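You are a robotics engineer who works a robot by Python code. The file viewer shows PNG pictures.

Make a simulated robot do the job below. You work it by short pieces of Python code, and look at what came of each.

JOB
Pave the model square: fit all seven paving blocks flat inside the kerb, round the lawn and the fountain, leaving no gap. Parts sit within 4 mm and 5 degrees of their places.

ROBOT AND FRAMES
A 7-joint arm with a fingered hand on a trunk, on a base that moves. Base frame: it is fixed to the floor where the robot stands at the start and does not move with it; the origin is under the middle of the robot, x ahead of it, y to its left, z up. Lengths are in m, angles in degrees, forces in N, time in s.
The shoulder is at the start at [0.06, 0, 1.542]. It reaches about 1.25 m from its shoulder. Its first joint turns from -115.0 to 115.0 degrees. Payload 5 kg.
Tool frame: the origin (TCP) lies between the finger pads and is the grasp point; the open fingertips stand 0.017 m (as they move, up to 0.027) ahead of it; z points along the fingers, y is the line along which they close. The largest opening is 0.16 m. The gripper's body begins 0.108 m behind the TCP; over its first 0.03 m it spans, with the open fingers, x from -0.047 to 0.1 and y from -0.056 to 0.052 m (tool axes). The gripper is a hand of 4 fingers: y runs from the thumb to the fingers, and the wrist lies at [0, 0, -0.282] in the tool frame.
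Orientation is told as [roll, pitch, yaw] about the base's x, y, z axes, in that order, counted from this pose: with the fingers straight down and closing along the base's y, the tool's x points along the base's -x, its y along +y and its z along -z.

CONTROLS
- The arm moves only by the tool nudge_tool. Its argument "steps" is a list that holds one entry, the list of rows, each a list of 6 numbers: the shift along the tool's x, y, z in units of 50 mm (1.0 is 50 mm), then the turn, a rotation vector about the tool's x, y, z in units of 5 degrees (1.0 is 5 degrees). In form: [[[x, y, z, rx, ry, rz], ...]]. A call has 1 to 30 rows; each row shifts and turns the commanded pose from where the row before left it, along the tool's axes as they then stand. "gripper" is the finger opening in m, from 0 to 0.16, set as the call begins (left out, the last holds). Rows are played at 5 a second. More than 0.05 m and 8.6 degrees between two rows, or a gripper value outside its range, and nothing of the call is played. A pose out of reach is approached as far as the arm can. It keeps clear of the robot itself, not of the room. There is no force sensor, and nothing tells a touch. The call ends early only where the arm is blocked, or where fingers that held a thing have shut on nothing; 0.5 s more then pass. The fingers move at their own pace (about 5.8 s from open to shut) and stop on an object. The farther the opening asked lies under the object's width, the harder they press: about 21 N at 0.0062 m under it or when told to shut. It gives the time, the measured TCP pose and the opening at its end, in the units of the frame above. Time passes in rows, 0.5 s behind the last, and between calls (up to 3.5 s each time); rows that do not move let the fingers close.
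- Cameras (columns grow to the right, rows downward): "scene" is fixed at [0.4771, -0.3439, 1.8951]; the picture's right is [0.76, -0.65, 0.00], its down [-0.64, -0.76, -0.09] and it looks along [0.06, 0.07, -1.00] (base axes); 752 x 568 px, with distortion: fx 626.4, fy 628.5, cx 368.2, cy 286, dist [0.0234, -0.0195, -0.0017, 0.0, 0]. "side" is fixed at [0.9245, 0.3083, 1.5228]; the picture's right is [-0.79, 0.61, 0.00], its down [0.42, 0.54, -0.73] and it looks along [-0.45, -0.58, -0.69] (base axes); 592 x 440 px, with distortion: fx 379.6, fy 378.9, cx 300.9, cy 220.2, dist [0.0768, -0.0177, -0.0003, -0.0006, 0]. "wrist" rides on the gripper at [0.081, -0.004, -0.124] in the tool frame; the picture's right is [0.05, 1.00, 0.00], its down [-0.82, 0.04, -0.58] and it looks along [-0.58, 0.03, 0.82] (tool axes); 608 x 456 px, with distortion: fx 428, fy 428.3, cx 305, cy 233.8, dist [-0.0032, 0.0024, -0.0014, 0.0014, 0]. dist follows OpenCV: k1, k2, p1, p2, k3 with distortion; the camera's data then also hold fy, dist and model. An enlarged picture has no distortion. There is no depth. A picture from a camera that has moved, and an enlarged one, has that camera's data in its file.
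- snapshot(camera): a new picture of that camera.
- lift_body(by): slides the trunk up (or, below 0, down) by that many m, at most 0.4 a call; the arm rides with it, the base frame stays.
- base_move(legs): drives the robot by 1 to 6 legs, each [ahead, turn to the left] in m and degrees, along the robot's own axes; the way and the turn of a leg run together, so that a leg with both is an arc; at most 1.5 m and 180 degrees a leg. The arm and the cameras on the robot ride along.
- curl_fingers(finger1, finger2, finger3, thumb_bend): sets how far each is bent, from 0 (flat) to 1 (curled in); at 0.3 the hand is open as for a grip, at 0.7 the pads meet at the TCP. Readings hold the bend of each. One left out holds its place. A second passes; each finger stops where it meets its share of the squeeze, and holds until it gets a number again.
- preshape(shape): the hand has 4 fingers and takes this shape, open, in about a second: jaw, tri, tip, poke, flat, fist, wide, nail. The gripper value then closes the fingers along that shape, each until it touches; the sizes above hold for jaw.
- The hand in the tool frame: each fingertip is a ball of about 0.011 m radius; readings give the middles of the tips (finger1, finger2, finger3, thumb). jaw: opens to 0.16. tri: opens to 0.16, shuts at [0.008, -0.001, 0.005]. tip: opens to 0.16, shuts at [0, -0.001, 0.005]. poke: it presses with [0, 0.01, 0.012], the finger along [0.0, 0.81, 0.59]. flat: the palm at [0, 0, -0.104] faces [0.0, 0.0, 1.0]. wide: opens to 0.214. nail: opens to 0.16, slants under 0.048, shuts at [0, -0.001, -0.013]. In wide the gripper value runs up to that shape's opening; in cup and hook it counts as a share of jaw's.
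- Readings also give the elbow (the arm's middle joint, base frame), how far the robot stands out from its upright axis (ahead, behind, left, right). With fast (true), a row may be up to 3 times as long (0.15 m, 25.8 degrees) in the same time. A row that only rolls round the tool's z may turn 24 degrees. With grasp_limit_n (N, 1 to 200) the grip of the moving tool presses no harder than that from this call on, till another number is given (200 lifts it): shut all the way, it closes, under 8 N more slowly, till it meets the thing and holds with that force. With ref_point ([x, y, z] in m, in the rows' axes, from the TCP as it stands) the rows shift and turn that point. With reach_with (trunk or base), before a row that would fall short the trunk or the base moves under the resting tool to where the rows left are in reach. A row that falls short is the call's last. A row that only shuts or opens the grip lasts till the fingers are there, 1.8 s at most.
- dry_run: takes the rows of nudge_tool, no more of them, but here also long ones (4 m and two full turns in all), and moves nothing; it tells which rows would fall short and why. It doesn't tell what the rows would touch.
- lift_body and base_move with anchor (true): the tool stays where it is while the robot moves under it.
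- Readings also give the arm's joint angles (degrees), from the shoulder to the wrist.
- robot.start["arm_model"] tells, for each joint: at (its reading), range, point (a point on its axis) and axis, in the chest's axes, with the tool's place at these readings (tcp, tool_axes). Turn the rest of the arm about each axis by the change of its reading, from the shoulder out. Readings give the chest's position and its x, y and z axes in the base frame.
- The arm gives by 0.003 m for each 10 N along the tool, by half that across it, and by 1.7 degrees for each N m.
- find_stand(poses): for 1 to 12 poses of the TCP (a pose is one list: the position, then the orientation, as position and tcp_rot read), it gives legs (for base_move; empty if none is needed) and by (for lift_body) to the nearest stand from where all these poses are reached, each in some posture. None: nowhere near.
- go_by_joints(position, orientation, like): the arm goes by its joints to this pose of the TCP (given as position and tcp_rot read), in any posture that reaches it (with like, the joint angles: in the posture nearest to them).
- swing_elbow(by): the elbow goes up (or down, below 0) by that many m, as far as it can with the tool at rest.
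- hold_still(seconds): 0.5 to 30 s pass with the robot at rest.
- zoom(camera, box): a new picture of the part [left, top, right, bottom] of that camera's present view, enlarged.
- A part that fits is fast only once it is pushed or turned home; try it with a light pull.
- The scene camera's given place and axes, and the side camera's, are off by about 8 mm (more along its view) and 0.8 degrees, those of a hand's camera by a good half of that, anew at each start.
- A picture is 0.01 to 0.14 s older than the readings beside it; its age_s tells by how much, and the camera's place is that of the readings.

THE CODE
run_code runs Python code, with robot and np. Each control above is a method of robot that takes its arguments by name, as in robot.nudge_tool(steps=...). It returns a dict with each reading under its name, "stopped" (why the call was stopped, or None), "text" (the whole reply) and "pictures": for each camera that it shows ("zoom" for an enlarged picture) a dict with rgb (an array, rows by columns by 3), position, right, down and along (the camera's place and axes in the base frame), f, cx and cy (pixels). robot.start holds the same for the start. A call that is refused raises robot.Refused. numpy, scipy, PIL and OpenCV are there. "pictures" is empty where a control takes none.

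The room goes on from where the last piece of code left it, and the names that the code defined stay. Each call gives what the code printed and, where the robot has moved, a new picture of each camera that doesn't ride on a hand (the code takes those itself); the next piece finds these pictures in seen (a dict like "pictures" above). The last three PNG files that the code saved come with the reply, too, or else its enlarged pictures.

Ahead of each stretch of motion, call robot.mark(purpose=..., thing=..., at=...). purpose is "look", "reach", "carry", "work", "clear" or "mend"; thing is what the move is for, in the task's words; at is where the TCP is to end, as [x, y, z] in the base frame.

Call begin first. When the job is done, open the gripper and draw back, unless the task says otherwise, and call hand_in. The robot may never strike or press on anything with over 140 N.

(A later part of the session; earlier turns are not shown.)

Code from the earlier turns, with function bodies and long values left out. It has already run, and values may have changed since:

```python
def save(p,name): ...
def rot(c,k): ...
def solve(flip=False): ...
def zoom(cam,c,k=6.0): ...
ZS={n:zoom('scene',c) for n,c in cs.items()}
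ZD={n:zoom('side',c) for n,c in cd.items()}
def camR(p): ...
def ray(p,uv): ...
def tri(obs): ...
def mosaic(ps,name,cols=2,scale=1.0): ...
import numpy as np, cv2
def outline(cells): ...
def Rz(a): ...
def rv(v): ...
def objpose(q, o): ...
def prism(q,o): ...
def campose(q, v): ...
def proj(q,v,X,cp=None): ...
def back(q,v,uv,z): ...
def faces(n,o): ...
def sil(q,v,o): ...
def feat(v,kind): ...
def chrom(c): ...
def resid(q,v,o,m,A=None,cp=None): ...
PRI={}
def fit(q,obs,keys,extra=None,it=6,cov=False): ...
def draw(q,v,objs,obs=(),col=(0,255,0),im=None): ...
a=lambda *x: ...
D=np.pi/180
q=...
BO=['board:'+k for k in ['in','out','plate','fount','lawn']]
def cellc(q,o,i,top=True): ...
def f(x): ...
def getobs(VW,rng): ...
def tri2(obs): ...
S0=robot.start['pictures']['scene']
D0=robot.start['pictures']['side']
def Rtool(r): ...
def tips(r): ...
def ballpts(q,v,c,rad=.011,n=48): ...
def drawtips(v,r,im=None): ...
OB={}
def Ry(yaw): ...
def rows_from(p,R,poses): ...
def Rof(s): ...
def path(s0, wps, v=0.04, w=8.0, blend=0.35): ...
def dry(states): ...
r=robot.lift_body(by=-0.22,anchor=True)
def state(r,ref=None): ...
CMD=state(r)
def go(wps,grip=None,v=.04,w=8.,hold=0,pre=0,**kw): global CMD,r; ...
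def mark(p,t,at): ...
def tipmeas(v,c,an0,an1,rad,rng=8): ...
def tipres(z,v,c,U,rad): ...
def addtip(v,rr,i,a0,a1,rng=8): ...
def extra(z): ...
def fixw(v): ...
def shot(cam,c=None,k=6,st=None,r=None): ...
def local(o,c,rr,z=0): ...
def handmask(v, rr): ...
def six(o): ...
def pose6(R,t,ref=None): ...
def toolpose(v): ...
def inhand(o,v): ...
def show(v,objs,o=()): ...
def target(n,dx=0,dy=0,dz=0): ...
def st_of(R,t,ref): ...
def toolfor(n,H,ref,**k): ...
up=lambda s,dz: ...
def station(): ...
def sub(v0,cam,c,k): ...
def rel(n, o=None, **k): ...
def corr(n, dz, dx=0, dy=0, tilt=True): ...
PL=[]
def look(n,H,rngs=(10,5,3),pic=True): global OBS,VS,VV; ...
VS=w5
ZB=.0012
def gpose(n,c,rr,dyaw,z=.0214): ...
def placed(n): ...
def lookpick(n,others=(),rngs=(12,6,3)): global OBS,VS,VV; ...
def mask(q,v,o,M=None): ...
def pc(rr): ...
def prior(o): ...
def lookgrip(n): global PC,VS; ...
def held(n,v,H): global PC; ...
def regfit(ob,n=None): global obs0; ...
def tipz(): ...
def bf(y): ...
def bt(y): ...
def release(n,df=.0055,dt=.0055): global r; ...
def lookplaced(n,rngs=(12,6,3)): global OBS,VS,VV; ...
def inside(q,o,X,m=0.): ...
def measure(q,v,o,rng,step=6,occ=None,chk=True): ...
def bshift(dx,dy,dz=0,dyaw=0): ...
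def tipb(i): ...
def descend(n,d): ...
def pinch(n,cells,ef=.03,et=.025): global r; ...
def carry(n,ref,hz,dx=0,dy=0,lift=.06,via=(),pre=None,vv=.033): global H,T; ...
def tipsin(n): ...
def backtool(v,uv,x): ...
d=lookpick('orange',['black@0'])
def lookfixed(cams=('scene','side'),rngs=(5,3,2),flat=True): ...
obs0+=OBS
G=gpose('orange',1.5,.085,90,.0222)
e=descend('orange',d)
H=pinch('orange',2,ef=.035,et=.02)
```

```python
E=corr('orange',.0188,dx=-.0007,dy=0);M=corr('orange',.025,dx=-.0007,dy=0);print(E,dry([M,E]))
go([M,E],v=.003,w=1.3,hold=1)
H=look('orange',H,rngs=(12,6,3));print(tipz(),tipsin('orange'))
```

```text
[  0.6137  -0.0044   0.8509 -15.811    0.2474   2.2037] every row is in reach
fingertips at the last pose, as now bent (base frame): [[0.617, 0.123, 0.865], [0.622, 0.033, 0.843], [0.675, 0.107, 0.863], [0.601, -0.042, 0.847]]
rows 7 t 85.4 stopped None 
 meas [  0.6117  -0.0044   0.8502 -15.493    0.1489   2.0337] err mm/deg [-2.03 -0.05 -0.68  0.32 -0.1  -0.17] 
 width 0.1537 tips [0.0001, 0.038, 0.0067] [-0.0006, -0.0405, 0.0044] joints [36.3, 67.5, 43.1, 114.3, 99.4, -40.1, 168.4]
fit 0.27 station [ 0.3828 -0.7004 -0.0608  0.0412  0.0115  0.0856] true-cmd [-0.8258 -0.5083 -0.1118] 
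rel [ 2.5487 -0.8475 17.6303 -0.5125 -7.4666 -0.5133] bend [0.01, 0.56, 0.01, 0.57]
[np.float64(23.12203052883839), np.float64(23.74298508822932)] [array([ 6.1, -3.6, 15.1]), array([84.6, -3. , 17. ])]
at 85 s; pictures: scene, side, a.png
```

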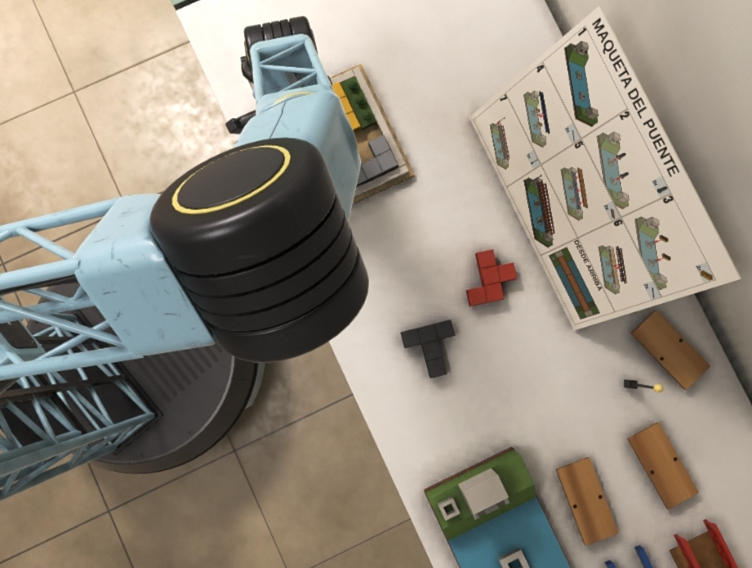

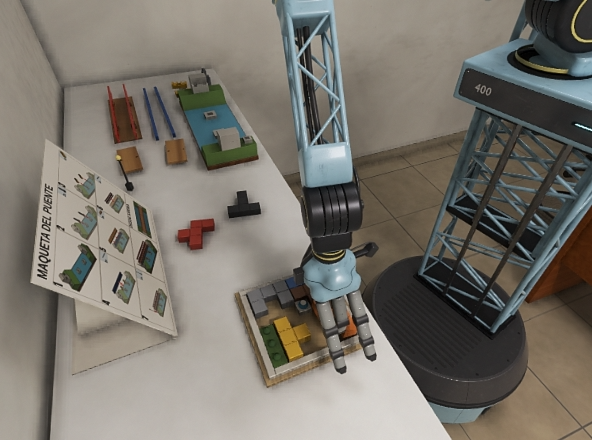

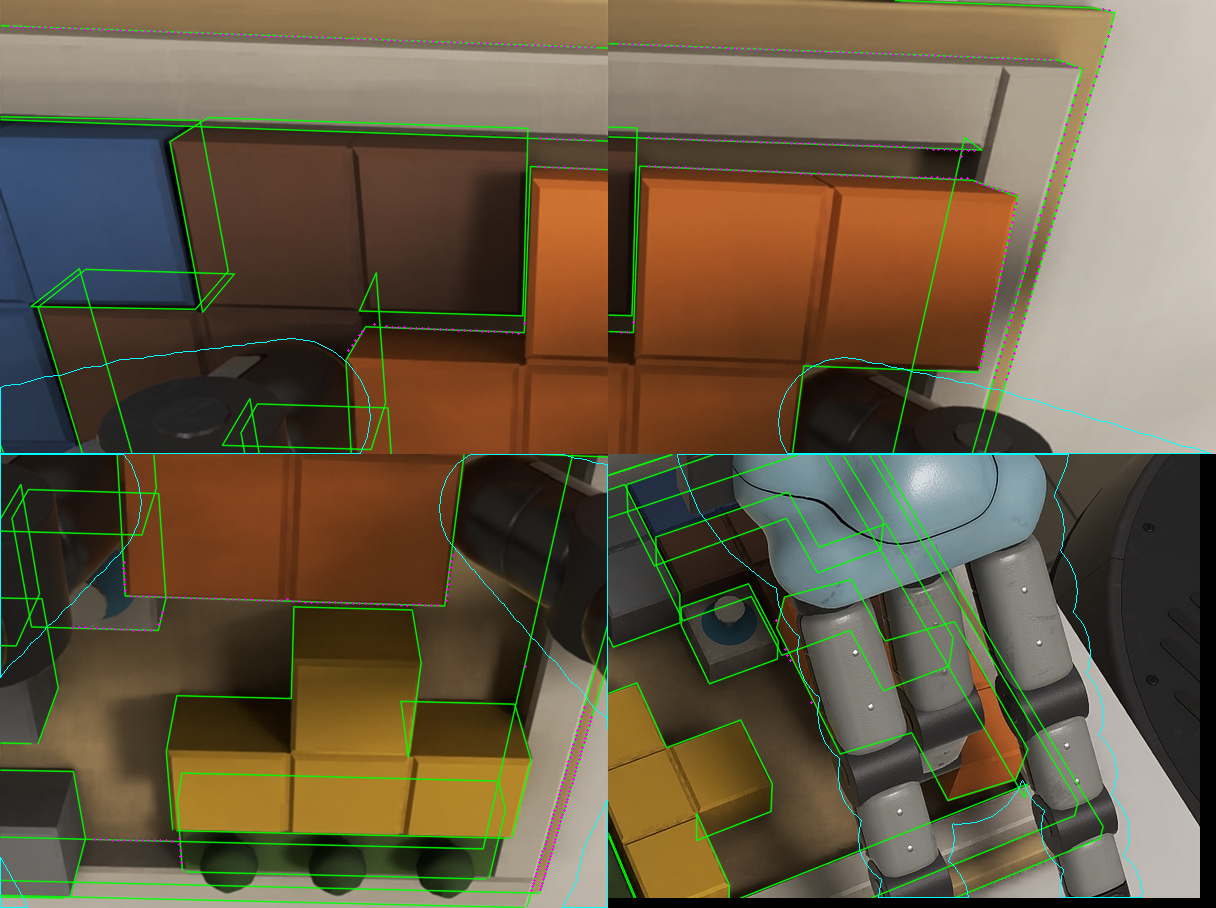

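```python
E=corr('orange',.0192,dx=-.0006,dy=0);print(E,CMD)
go([E],v=.003,w=2.5,hold=1)
H=look('orange',H,rngs=(12,6,3));print(tipz(),tipsin('orange'))
```

```text
[  0.6138  -0.0036   0.8509 -15.2654   2.588    9.3078] [  0.6137  -0.0044   0.8509 -15.811    0.2474   2.2037]
rows 6 t 86.8 stopped None 
 meas [  0.6122  -0.0032   0.8518 -15.1      2.4892   9.2252] err mm/deg [-1.62  0.4   0.89  0.17 -0.1  -0.08] 
 width 0.153 tips [0.0001, 0.038, 0.0067] [-0.0002, -0.0401, 0.0041] joints [38.2, 71.0, 46.4, 109.1, 110.6, -46.9, 156.0]
fit 0.8 station [-0.4458 -0.4718 -0.7069  0.0932 -0.0719  0.0347] true-cmd [-1.8263 -0.5007  0.0474] 
rel [  1.0043  -0.5609  17.9405   0.2879 -11.6705   1.2271] bend [0.01, 0.56, 0.01, 0.56]
[np.float64(23.668335669387268), np.float64(24.000761432425758)] [array([ 6. , -2.4, 14.2]), array([84.1, -3.5, 17.1])]
at 87 s; pictures: scene, side, a.png
```

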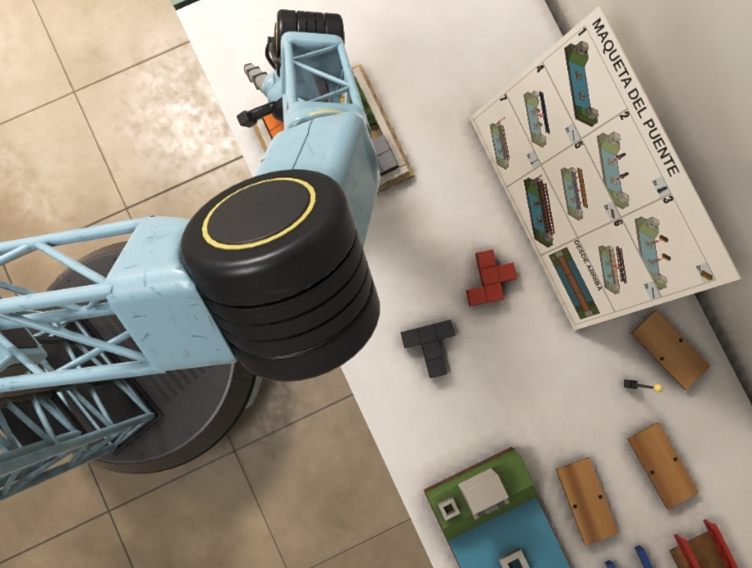

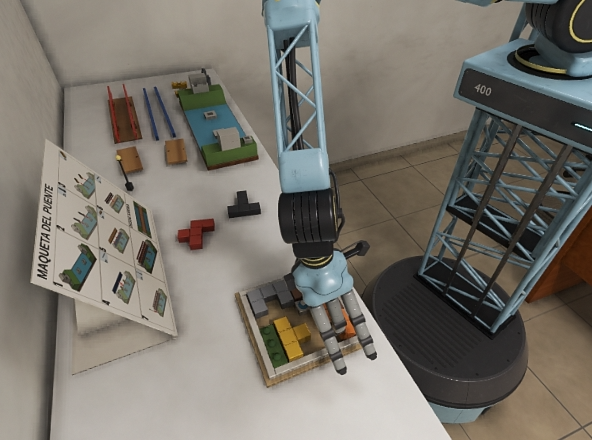

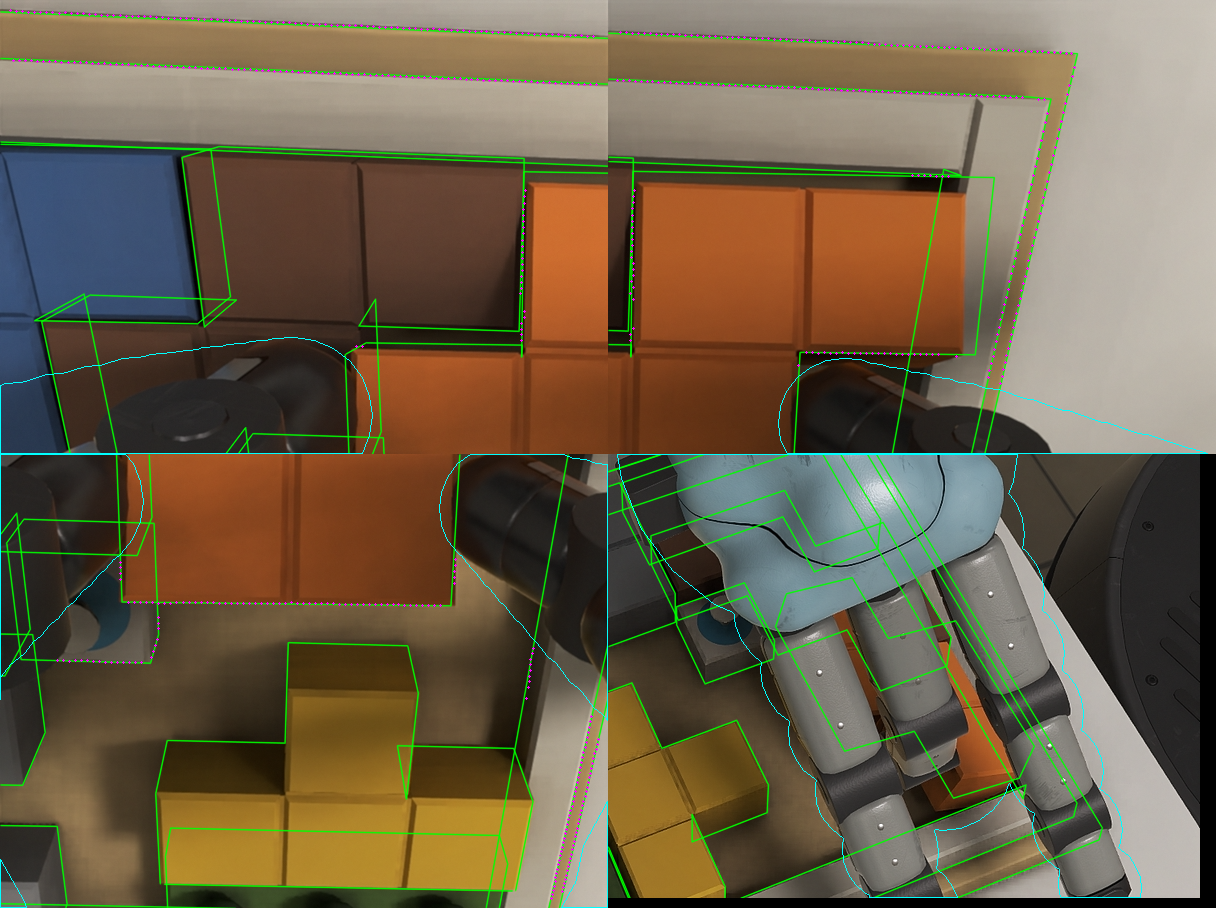

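```python
def refit(n,angs):
    o=n+'@h';R,t=objpose(q,o);Rt,tt=toolpose(VS);c=tt+Rt@a(0,0,.0055);best=None
    for an in angs:
        dR=rv(Rt[:,1]*an*D);q[o]=pose6(dR@R,c+dR@(t-c));prior(o)
        for rng in(10,6,3):
            ob=getobs([(x,o) for x in VV],rng);e,_=fit(q,ob,[o],it=3)
        k=sum((np.abs(resid(q,v,o,m))<1).sum() for v,_,m in ob);print(an,k,round(e,2),np.round(rel(n),1))
        if best is None or k>best[0]: best=(k,q[o].copy(),ob)
    q[o]=best[1];mosaic([show(x,[o]+BO,best[2]) for x in VV[1:]],'a.png');return inhand(o,VS)
H=refit('orange',[-5,-10,-15,-20])
Rb,tb=objpose(q,'board');print(np.round(((prism(q,'orange@h')-tb)@Rb-[0,0,q['tp'][0]])[:16]*1e3,1),tipsin('orange'))
```

```text
-5 147 0.24 [  2.9  -1.   16.2  -3.2 -16.2  -0. ]
-10 217 0.42 [  6.4  -1.3  16.8  -1.7 -28.3   0.5]
-15 220 0.39 [  6.5  -1.3  17.1  -1.6 -28.7   0.5]
-20 216 0.39 [  6.5  -1.3  17.3  -1.4 -29.3   0.6]
[[-79.1  87.4   1.7]
 [-79.   28.7   3.4]
 [-52.8  29.2  17.8]
 [-52.7  -0.7  18.6]
 [-27.6  -0.3  32.4]
 [-27.7  58.4  30.8]
 [-53.9  57.9  16.4]
 [-53.9  87.8  15.5]
 [-88.6  87.8  18.9]
 [-88.5  29.2  20.6]
 [-62.2  29.7  34.9]
 [-62.2  -0.2  35.8]
 [-37.    0.2  49.6]
 [-37.1  58.8  47.9]
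 [-63.3  58.4  33.6]
 [-63.4  88.3  32.7]] [array([ 5.6, -3.2, 14.2]), array([83.7, -3.3, 14.3])]
at 87 s; pictures: a.png
```

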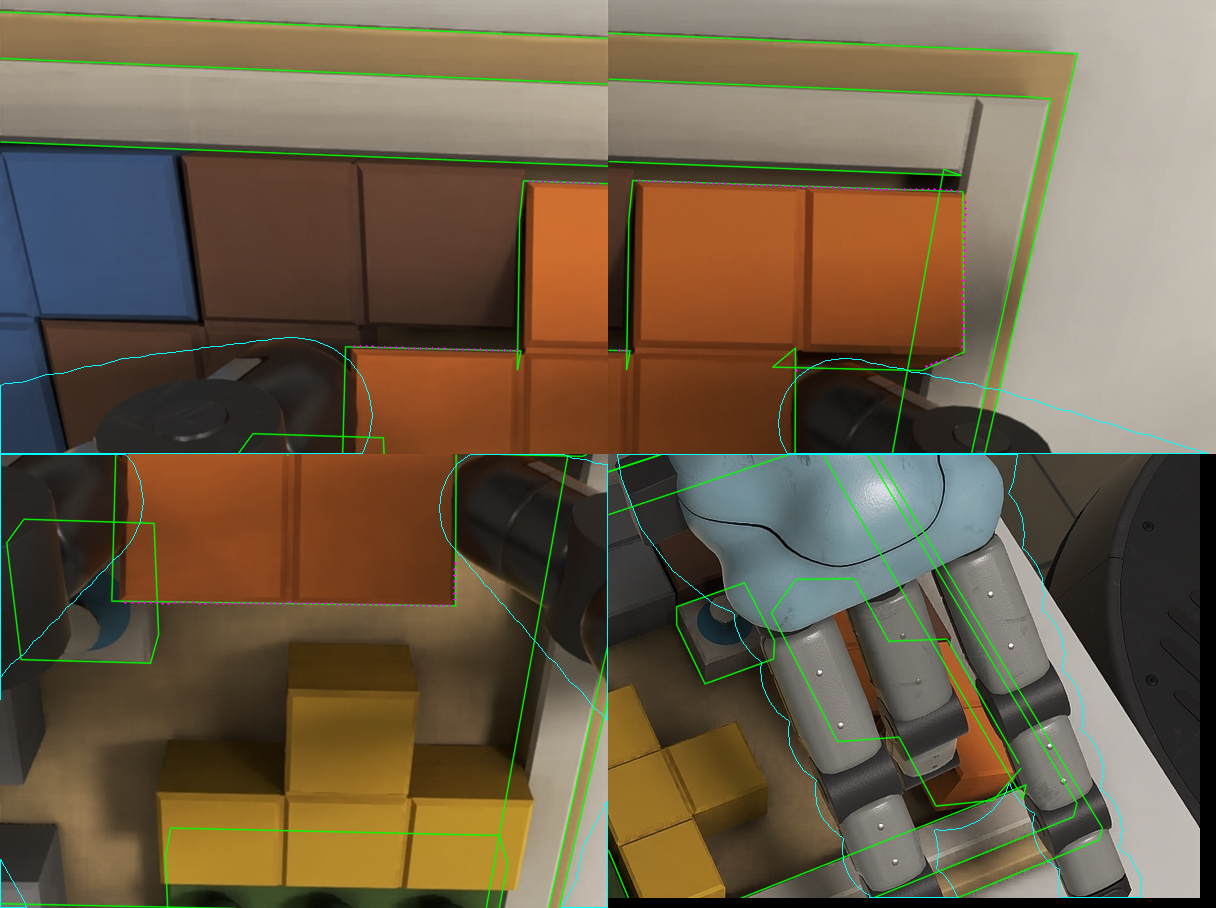

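```python
E=bshift(-.005,.0008,-.0003)
mark('mend','orange paving block',E)
go([E],v=.003)
F=np.array(r['fingertips'])
r=robot.curl_fingers(finger2=float(bf(F[1,1]+.006)),thumb_bend=float(bt(F[3,1]-.006)));print(r['bend'],r['fingertips'])
def hunt(n,cands):
    global VS,VV
    VS=v=station();o=n+'@p'
    if o not in PL: PL.append(o)
    VV=[v,sub(v,'side',(303,326),4.5)];best=None
    for x in VV: x['occ']=list(PL)
    for dx,dy in cands:
        q[o]=pose6(*target(n,dx,dy,ZB));prior(o)
        for rng in(8,5,3):
            ob=getobs([(x,o) for x in VV],rng)
            if ob: e,_=fit(q,ob,[o],it=3)
        k=sum((np.abs(resid(q,v,o,m))<1).sum() for v,_,m in ob);print(dx,dy,k,np.round(rel(n,o),1))
        if best is None or k>best[0]: best=(k,q[o].copy())
    q[o]=best[1]
hunt('orange',[(0,0),(.003,0),(.006,0),(.009,0)])
lookplaced(None,rngs=(8,4,3));print(tipb(1)*1e3,tipb(3)*1e3)
```

```text
rows 4 t 88.1 stopped None 
 meas [  0.6098  -0.0018   0.8513 -15.0834   2.2704   9.1821] err mm/deg [ 0.61 -0.24  0.69  0.18 -0.32 -0.13] 
 width 0.1531 tips [0.0001, 0.038, 0.0067] [0.0004, -0.0408, 0.0049] joints [37.9, 70.7, 46.3, 109.5, 110.3, -46.8, 156.7]
[0.01, 0.53, 0.01, 0.54] [[0.0303, 0.1241, -0.0137], [0.0004, 0.044, 0.0072], [-0.0298, 0.1246, -0.0135], [-0.0002, -0.0485, 0.0051]]
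0 0 61 [ 2.1  1.3  2.7 -3.4 -2.1  2.8]
0.003 0 79 [ 2.6  2.1  1.7 -0.  -0.7  4.3]
0.006 0 59 [2.5 1.9 1.7 0.2 1.6 4.4]
0.009 0 35 [ 5.2  1.2  2.5  1.7 -1.2  0.8]
fit 0.52 true-cmd [-0.2318 -2.5638  1.0687]
brown@p [-1.41  0.27  3.15 -0.04 -0.11  0.25]
yellow@p [-0.32  0.43  1.57 -0.03 -1.21  0.1 ]
blue@p [-0.19  0.23  1.14  0.03 -0.06  0.86]
gray@p [-0.74  0.64  0.95 -0.57  0.86  0.16]
orange@p [ 3.47  1.09  1.86  0.68 -0.68  4.59]
[-53.0439  73.535   34.2491] [-53.1513 -18.9476  37.0724]
at 89 s; pictures: scene, side, a.png
```

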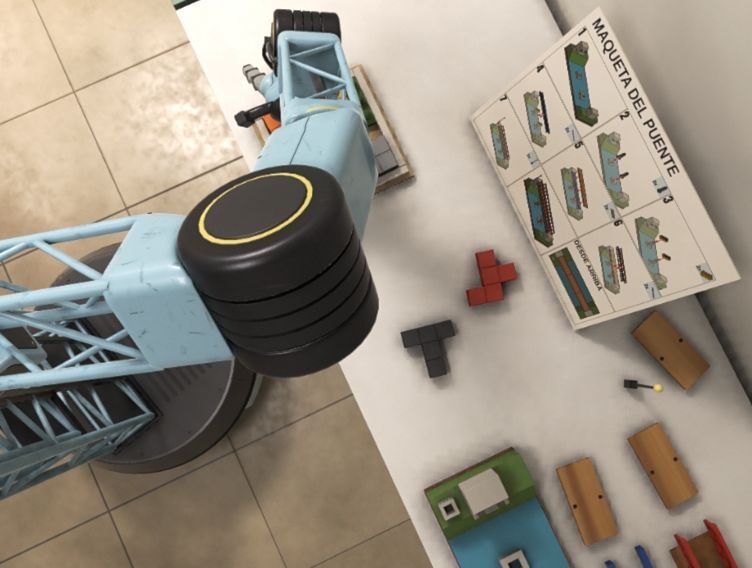

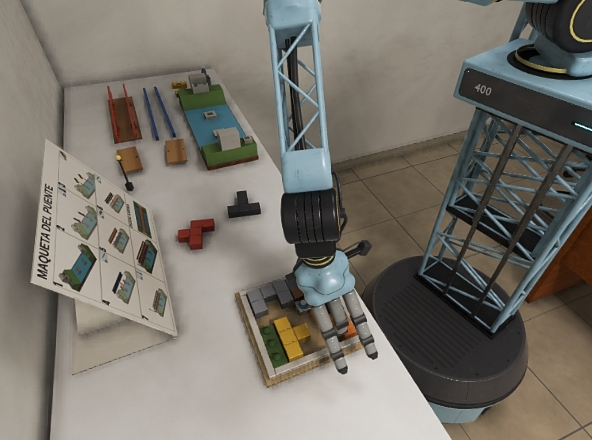

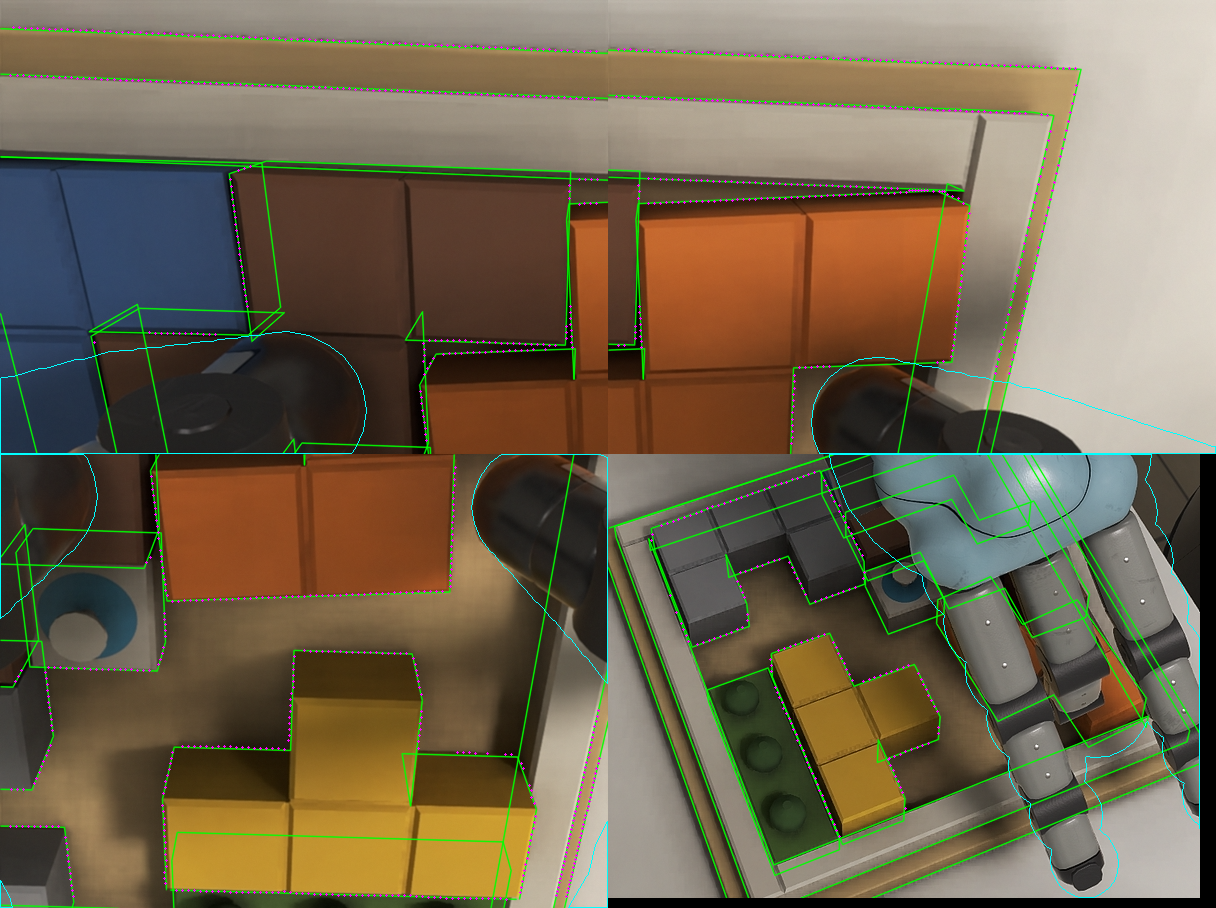

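```python
t=tipb(3)+a(0,.001,0)
W_=[bshift(*(a(*x)*1e-3-t)) for x in[(-35,-3,42),(-9,18,41),(-9,18,19.5)]]
W2=[bshift(*(a(*x)*1e-3-t)) for x in[(-13,24,19.5),(-16,31,19.5),(-18.8,37,19.5)]]
mark('mend','orange paving block',W2[-1])
go(W_+W2,v=a(.015,.015,.006,.004,.003,.003),hold=1)
q['brown@p']=pose6(*target('brown',-.0009,-.0001,ZB))
hunt('orange',[(-.0008,0),(.001,0)])
lookplaced(None,rngs=(8,4,3));print(tipb(1)*1e3,tipb(3)*1e3)
```

```text
rows 17 t 93.3 stopped None 
 meas [  0.6552   0.0427   0.832  -15.1084   2.5857   9.1992] err mm/deg [-1.18 -0.15 -1.03  0.16 -0.   -0.11] 
 width 0.1564 tips [-0.0004, 0.044, 0.0054] [-0.0001, -0.0439, 0.0029] joints [32.5, 74.8, 47.2, 101.6, 112.3, -49.1, 155.7]
-0.0008 0 70 [-1.8  2.4  5.   0.5  2.4 -0.3]
0.001 0 69 [-1.8  2.4  5.   0.6  2.4 -0.3]
fit 0.25 true-cmd [-1.5579 -1.4003  0.74  ]
brown@p [-0.44 -0.21  1.94  0.32  0.22  0.17]
yellow@p [ 0.12  0.71  2.81  0.01 -1.41  0.49]
blue@p [-0.19  0.23  1.2   0.    0.    0.86]
gray@p [ 0.22  0.44  0.69  0.07 -0.93  0.94]
orange@p [-1.26  1.14  5.09  0.03  0.81 -0.41]
[-19.4102 129.3295  18.4383] [-19.8867  41.4285  20.8766]
at 93 s; pictures: scene, side, a.png
```

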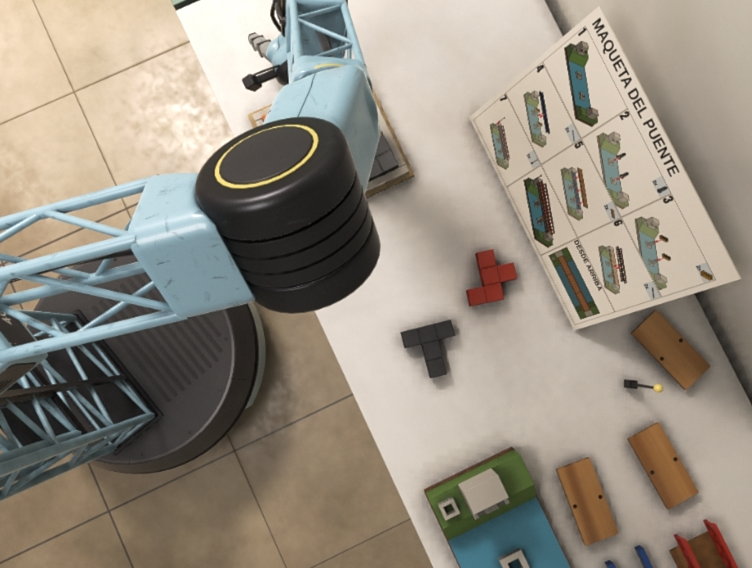

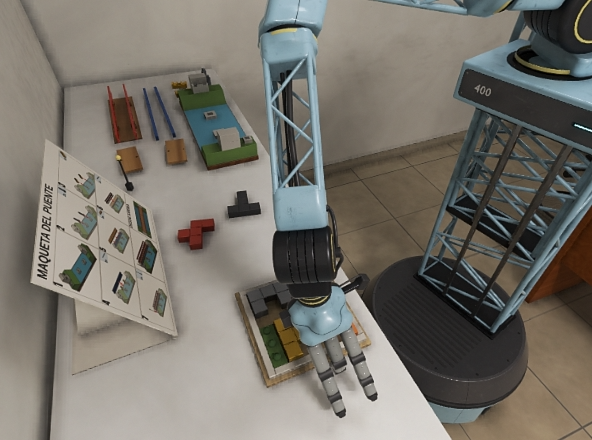

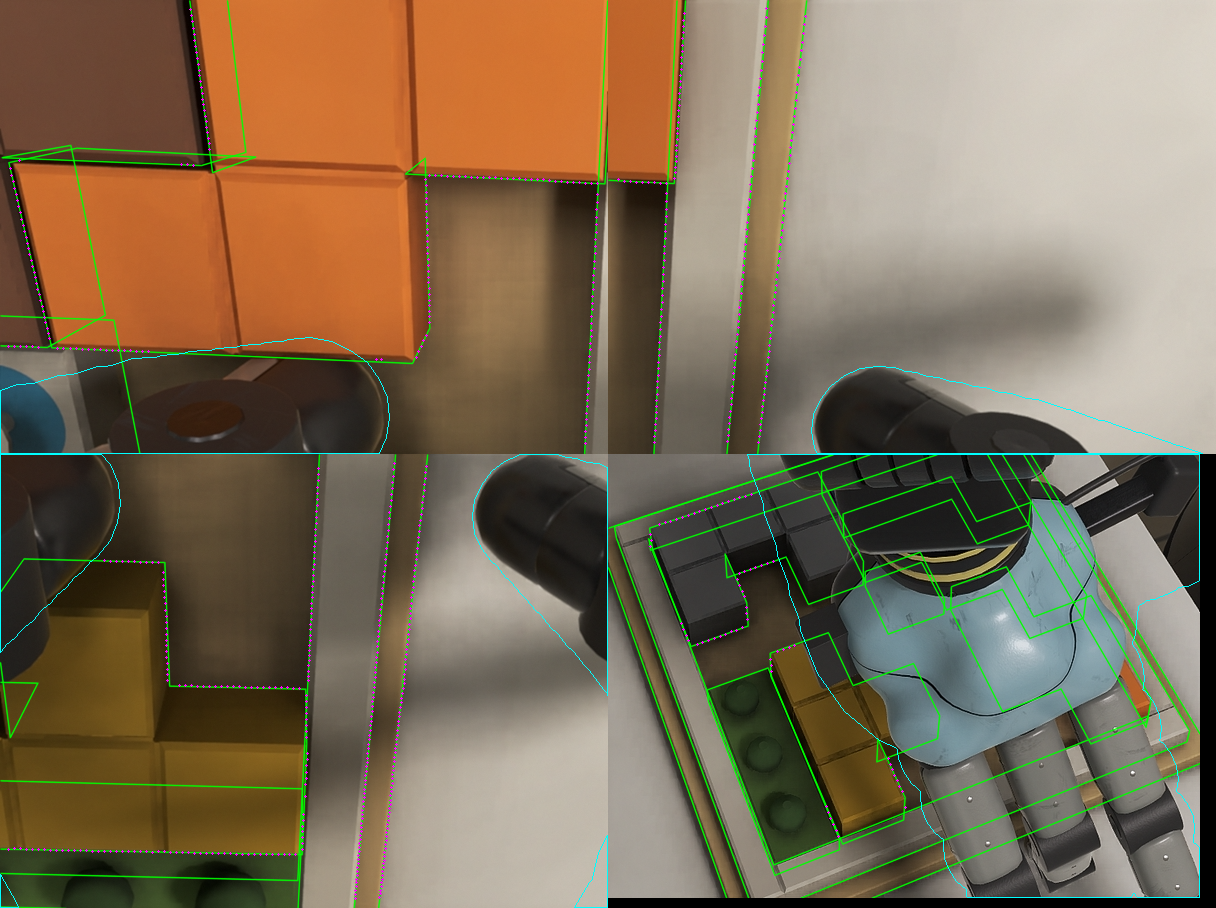

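```python
mark('clear','orange paving block',up(CMD,.05))
go([bshift(.003,0,.004),bshift(.005,0,.05)],v=a(.006,.025))
G=gpose('black',1,1,0,.0226);print(G)
mark('reach','black paving block',G)
go([up(G,.075),up(G,.04)],grip=.101,v=a(.036,.013),w=7)
print(r['shape'],r['bend'],r['fingertips'])
d=lookpick('black',['red@0'])
for n,x in dict(orange=(-.001,.0008),brown=(-.0009,-.0001),yellow=(-.0005,.0003),gray=(-.0003,.0008)).items(): q[n+'@p']=pose6(*target(n,*x,ZB))
lookfixed(flat=False)
```

```text
rows 5 t 94.7 stopped None 
 meas [  0.6612   0.0398   0.8819 -15.2168   2.6982   9.1684] err mm/deg [-0.02 -1.77 -1.13  0.05  0.11 -0.14] 
 width 0.1593 tips [-0.0004, 0.044, 0.0054] [0.0002, -0.0468, 0.0042] joints [34.0, 70.8, 49.9, 103.0, 115.9, -51.7, 154.1]
[  0.5541  -0.4366   0.8233 -25.8045   0.       0.    ]
rows 18 t 98.7 stopped None 
 meas [  0.5522  -0.4362   0.8611 -25.5      0.0861   0.1805] err mm/deg [-1.86  0.45 -2.25  0.3   0.09  0.18] 
 width 0.0974 tips [0.0005, 0.0611, 0.0056] [-0.0006, -0.063, 0.0041] joints [73.0, 69.0, 43.1, 100.2, 109.9, -43.0, 124.7]
tip [0.01, 0.45, 0.01, 0.46] [[0.0303, 0.1241, -0.0137], [0.0005, 0.0611, 0.0056], [-0.0298, 0.1246, -0.0135], [-0.0006, -0.063, 0.0041]]
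fit 0.23 true-cmd [-1.4879  0.1802 -2.1334] [-0.0283  0.0334  0.0083]
brown@p [-0.85 -0.1   1.77 -0.09  0.45  0.08]
yellow@p [-0.54  0.33  1.35 -0.16  0.21  0.14]
blue@p [0.03 0.28 1.85 0.44 0.24 0.97]
gray@p [-0.34  0.99  1.19  0.34  0.04  0.63]
orange@p [-0.57  0.75  2.08  0.04 -0.52  0.17]
board moved [-0.0425  0.0263  0.0355]
at 99 s; pictures: scene, side, a.png, b.png
```

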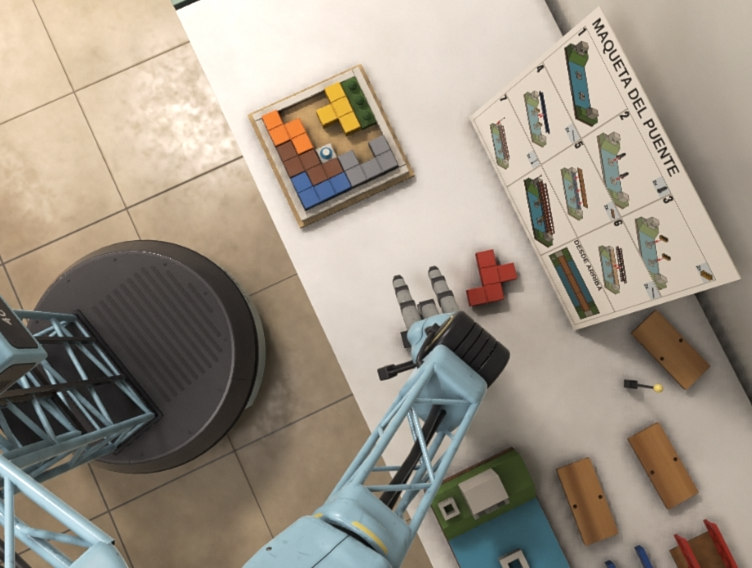

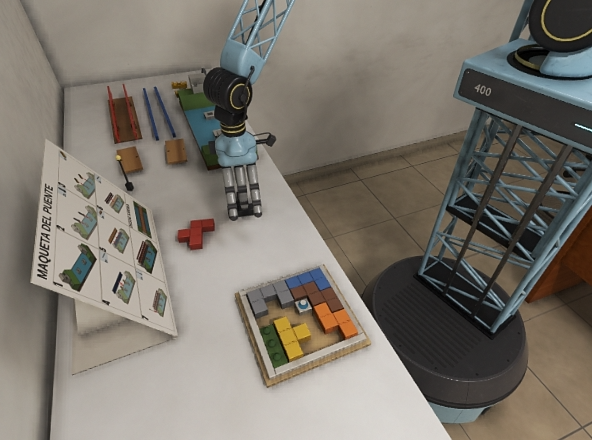

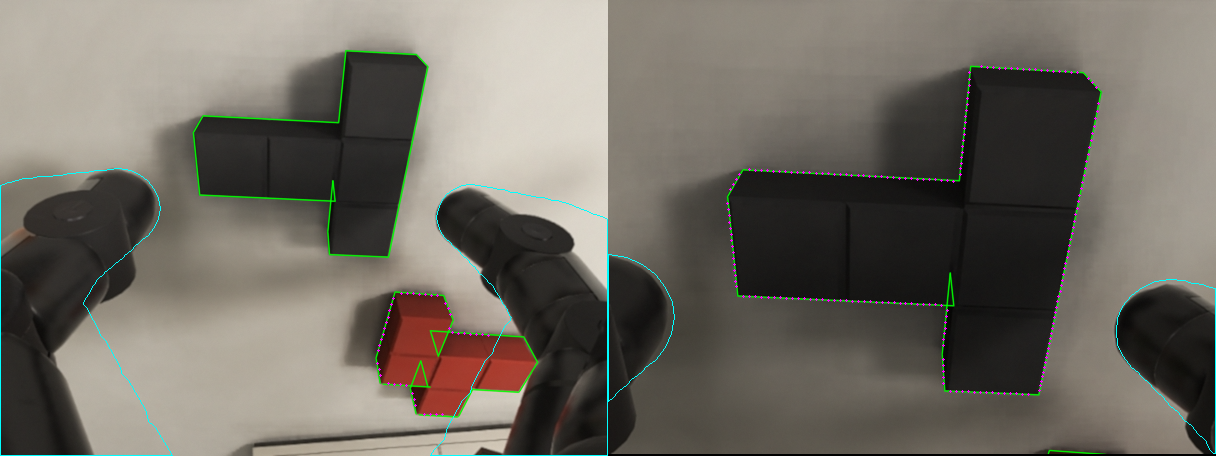

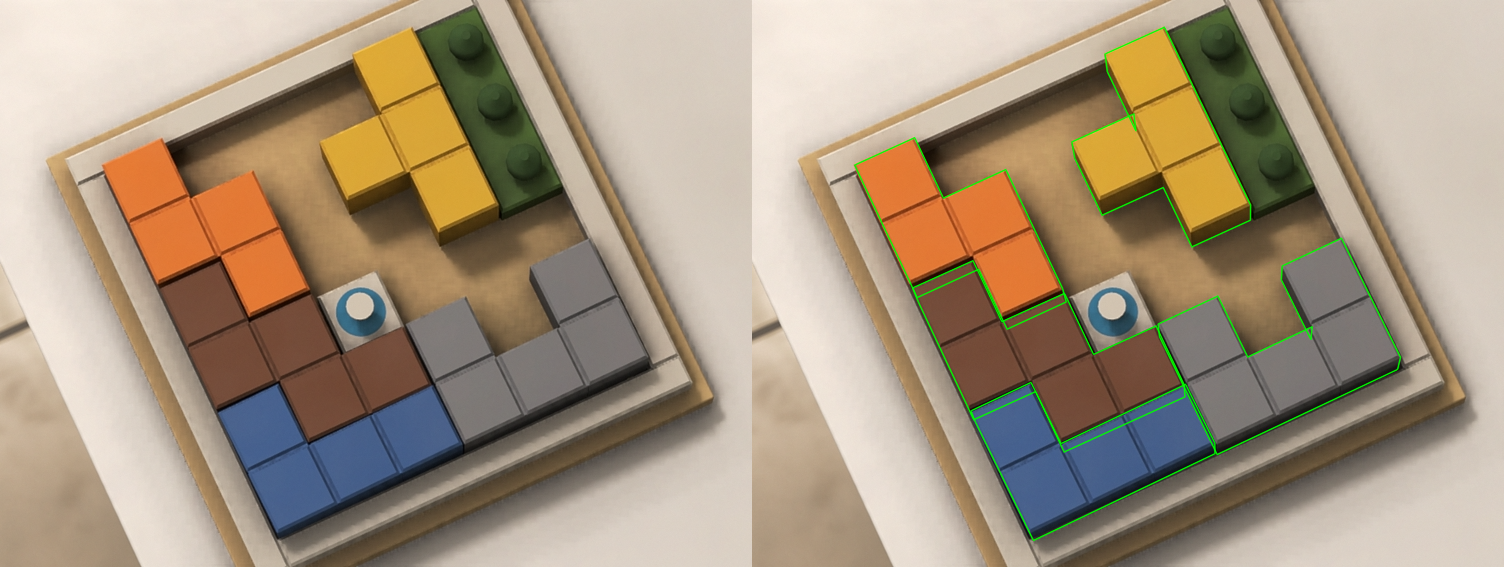

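```python
obs0+=OBS
e=descend('black',d)
assert -1.3<e[2]<1.0
go([],grip=.075,grasp_limit_n=20);print(r['bend'])
H=lookgrip('black');print(tipsin('black'))
```

```text
rows 5 t 99.9 stopped None 
 meas [  0.555   -0.4391   0.8228 -25.5      0.0861   0.1805] err mm/deg [-0.56 -2.56 -2.12  0.3   0.09  0.18] 
 width 0.0974 tips [0.0005, 0.0611, 0.0056] [-0.0006, -0.063, 0.0041] joints [71.6, 72.2, 40.9, 97.8, 108.2, -41.2, 125.2]
fit 0.13 true-cmd [-1.6979 -2.4249 -2.0842] [ 0.002  -0.     -0.0234]
to grasp [-0.2027 -2.317  -0.5109] in tool [-0.8261 -2.1742  0.5109]
rows 1 t 101.2 stopped None 
 meas [  0.5549  -0.4393   0.8227 -25.5      0.0861   0.1805] err mm/deg [-0.66 -2.76 -2.22  0.3   0.09  0.18] 
 width 0.0824 tips [0.0, 0.051, 0.0058] [0.0002, -0.054, 0.0045] joints [71.6, 72.2, 40.9, 97.9, 108.2, -41.1, 125.3]
[0.14, 0.5, 0.14, 0.49]
fit 0.14 moved [-0.2623 -2.2586  0.0151  1.4412 -0.083   0.1402] top centre in tool [ 0.8369 11.0251  0.9933]
[array([30.6, 22. , 16. ]), array([ 30.8, -83. ,  17.2])]
at 101 s; pictures: scene, side, a.png
```

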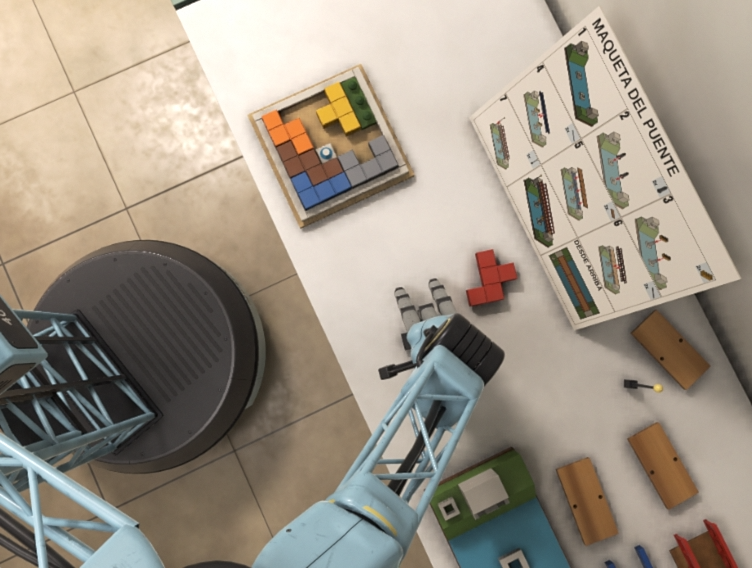

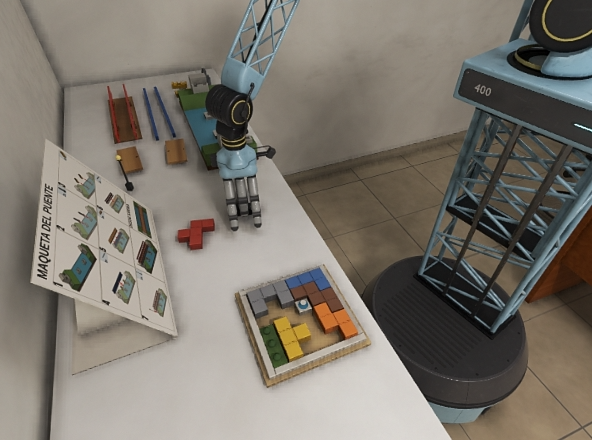

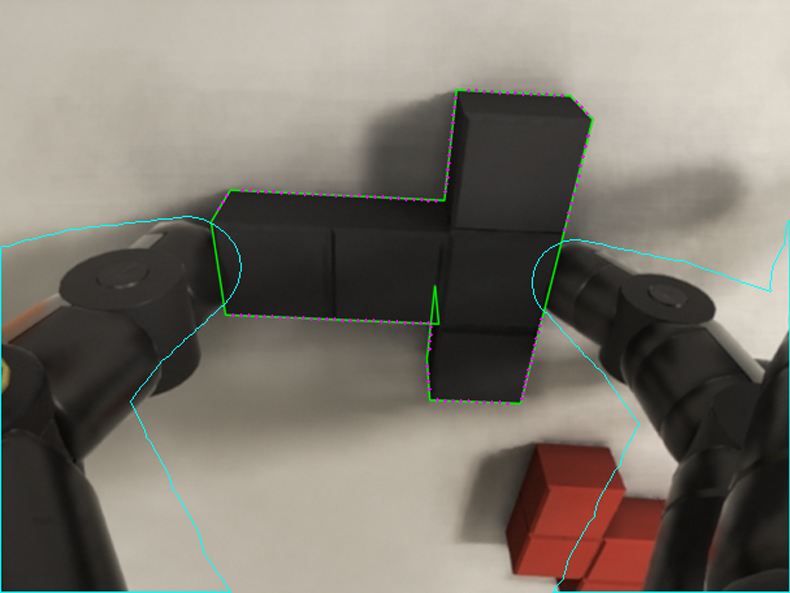

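```python
carry('black',-15,.029,dx=-.0002,dy=.0003,lift=.07,vv=.036);print(tipz(),tipsin('black'))
```

```text
rows 21 t 105.7 stopped None 
 meas [  0.6492   0.0038   0.8616 -14.6     -0.0504  -0.1935] err mm/deg [-1.72  0.73  0.06 -0.12 -0.05 -0.19] 
 width 0.096 tips [0.0, 0.051, 0.0058] [0.0002, -0.054, 0.0045] joints [35.8, 68.1, 45.2, 111.2, 99.3, -41.9, 166.7]
fit 0.26 station [-1.0212 -0.6266 -1.4406  0.1475 -0.0359  0.0336] true-cmd [-1.8173 -0.275  -1.5456] 
rel [-0.657   0.7295 28.5394 -0.9811 -0.4502 -0.1872] bend [0.27, 0.5, 0.27, 0.45]
[np.float64(33.54312981224779), np.float64(32.57749706809006)] [array([30.6, 21.7, 16.5]), array([ 30.9, -83.3,  15.7])]
at 106 s; pictures: scene, side, a.png
```

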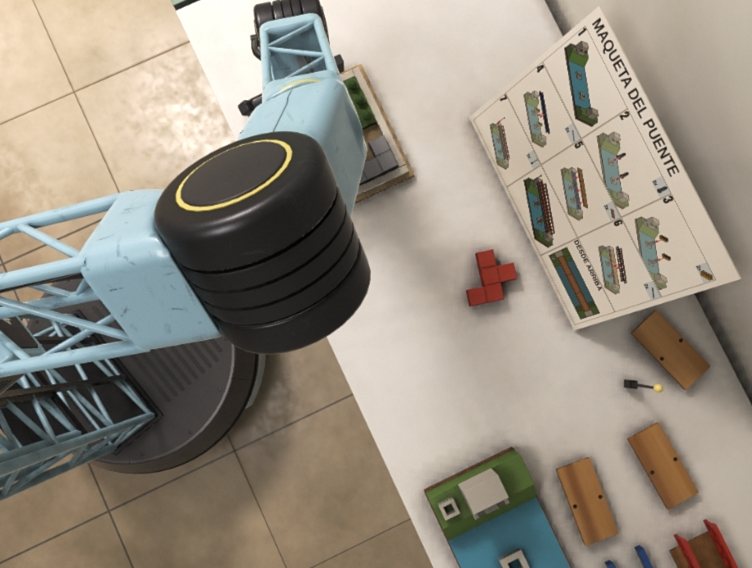

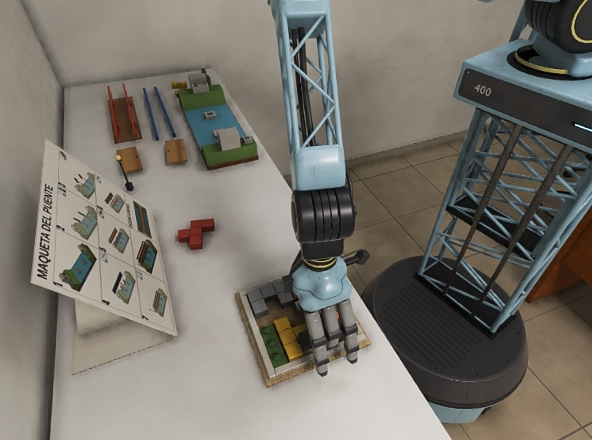

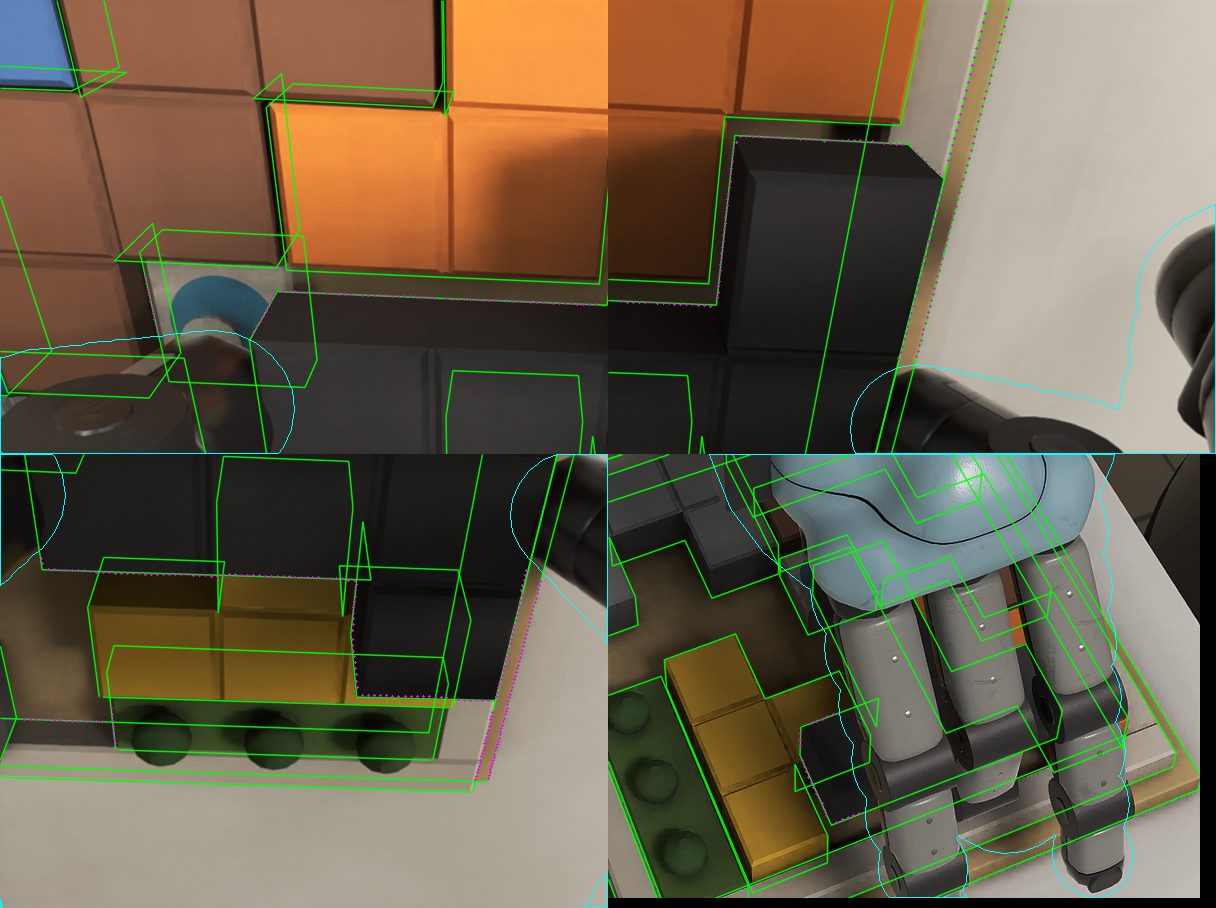

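```python
cap=tri2([(ZS['TL'],(680,442)),(ZD['BL'],(195,309))])[0];print('cap height',(cap[2]-q['z0'][0]-q['tp'][0])*1e3)
q['orange@p']=pose6(*target('orange',-.001,.0008,ZB))
go([corr('black',.0197,dx=-.0009,dy=.0006,tilt=False)],v=.003,hold=1)
H=look('black',H,rngs=(12,6,3));print(tipz(),tipsin('black'))
```

```text
cap height 22.45510745646846
rows 6 t 107.1 stopped None 
 meas [  0.6474   0.0027   0.8519 -14.2     -0.0491  -0.1939] err mm/deg [-3.29 -0.3  -0.8   0.09 -0.05 -0.19] 
 width 0.096 tips [0.0, 0.051, 0.0058] [0.0002, -0.054, 0.0045] joints [35.4, 68.7, 44.6, 110.9, 98.5, -41.4, 166.9]
fit 0.27 station [-0.46    0.2841 -0.7292  0.1838  0.0089 -0.0978] true-cmd [-2.5218  0.4786 -0.8573] 
rel [-1.8949  1.0853 20.3826 -1.1592 -0.2874  0.1911] bend [0.27, 0.5, 0.27, 0.45]
[np.float64(25.386189579977028), np.float64(24.43266376443283)] [array([30.5, 21.7, 16.6]), array([ 31. , -83.3,  15.5])]
at 107 s; pictures: scene, side, a.png
```

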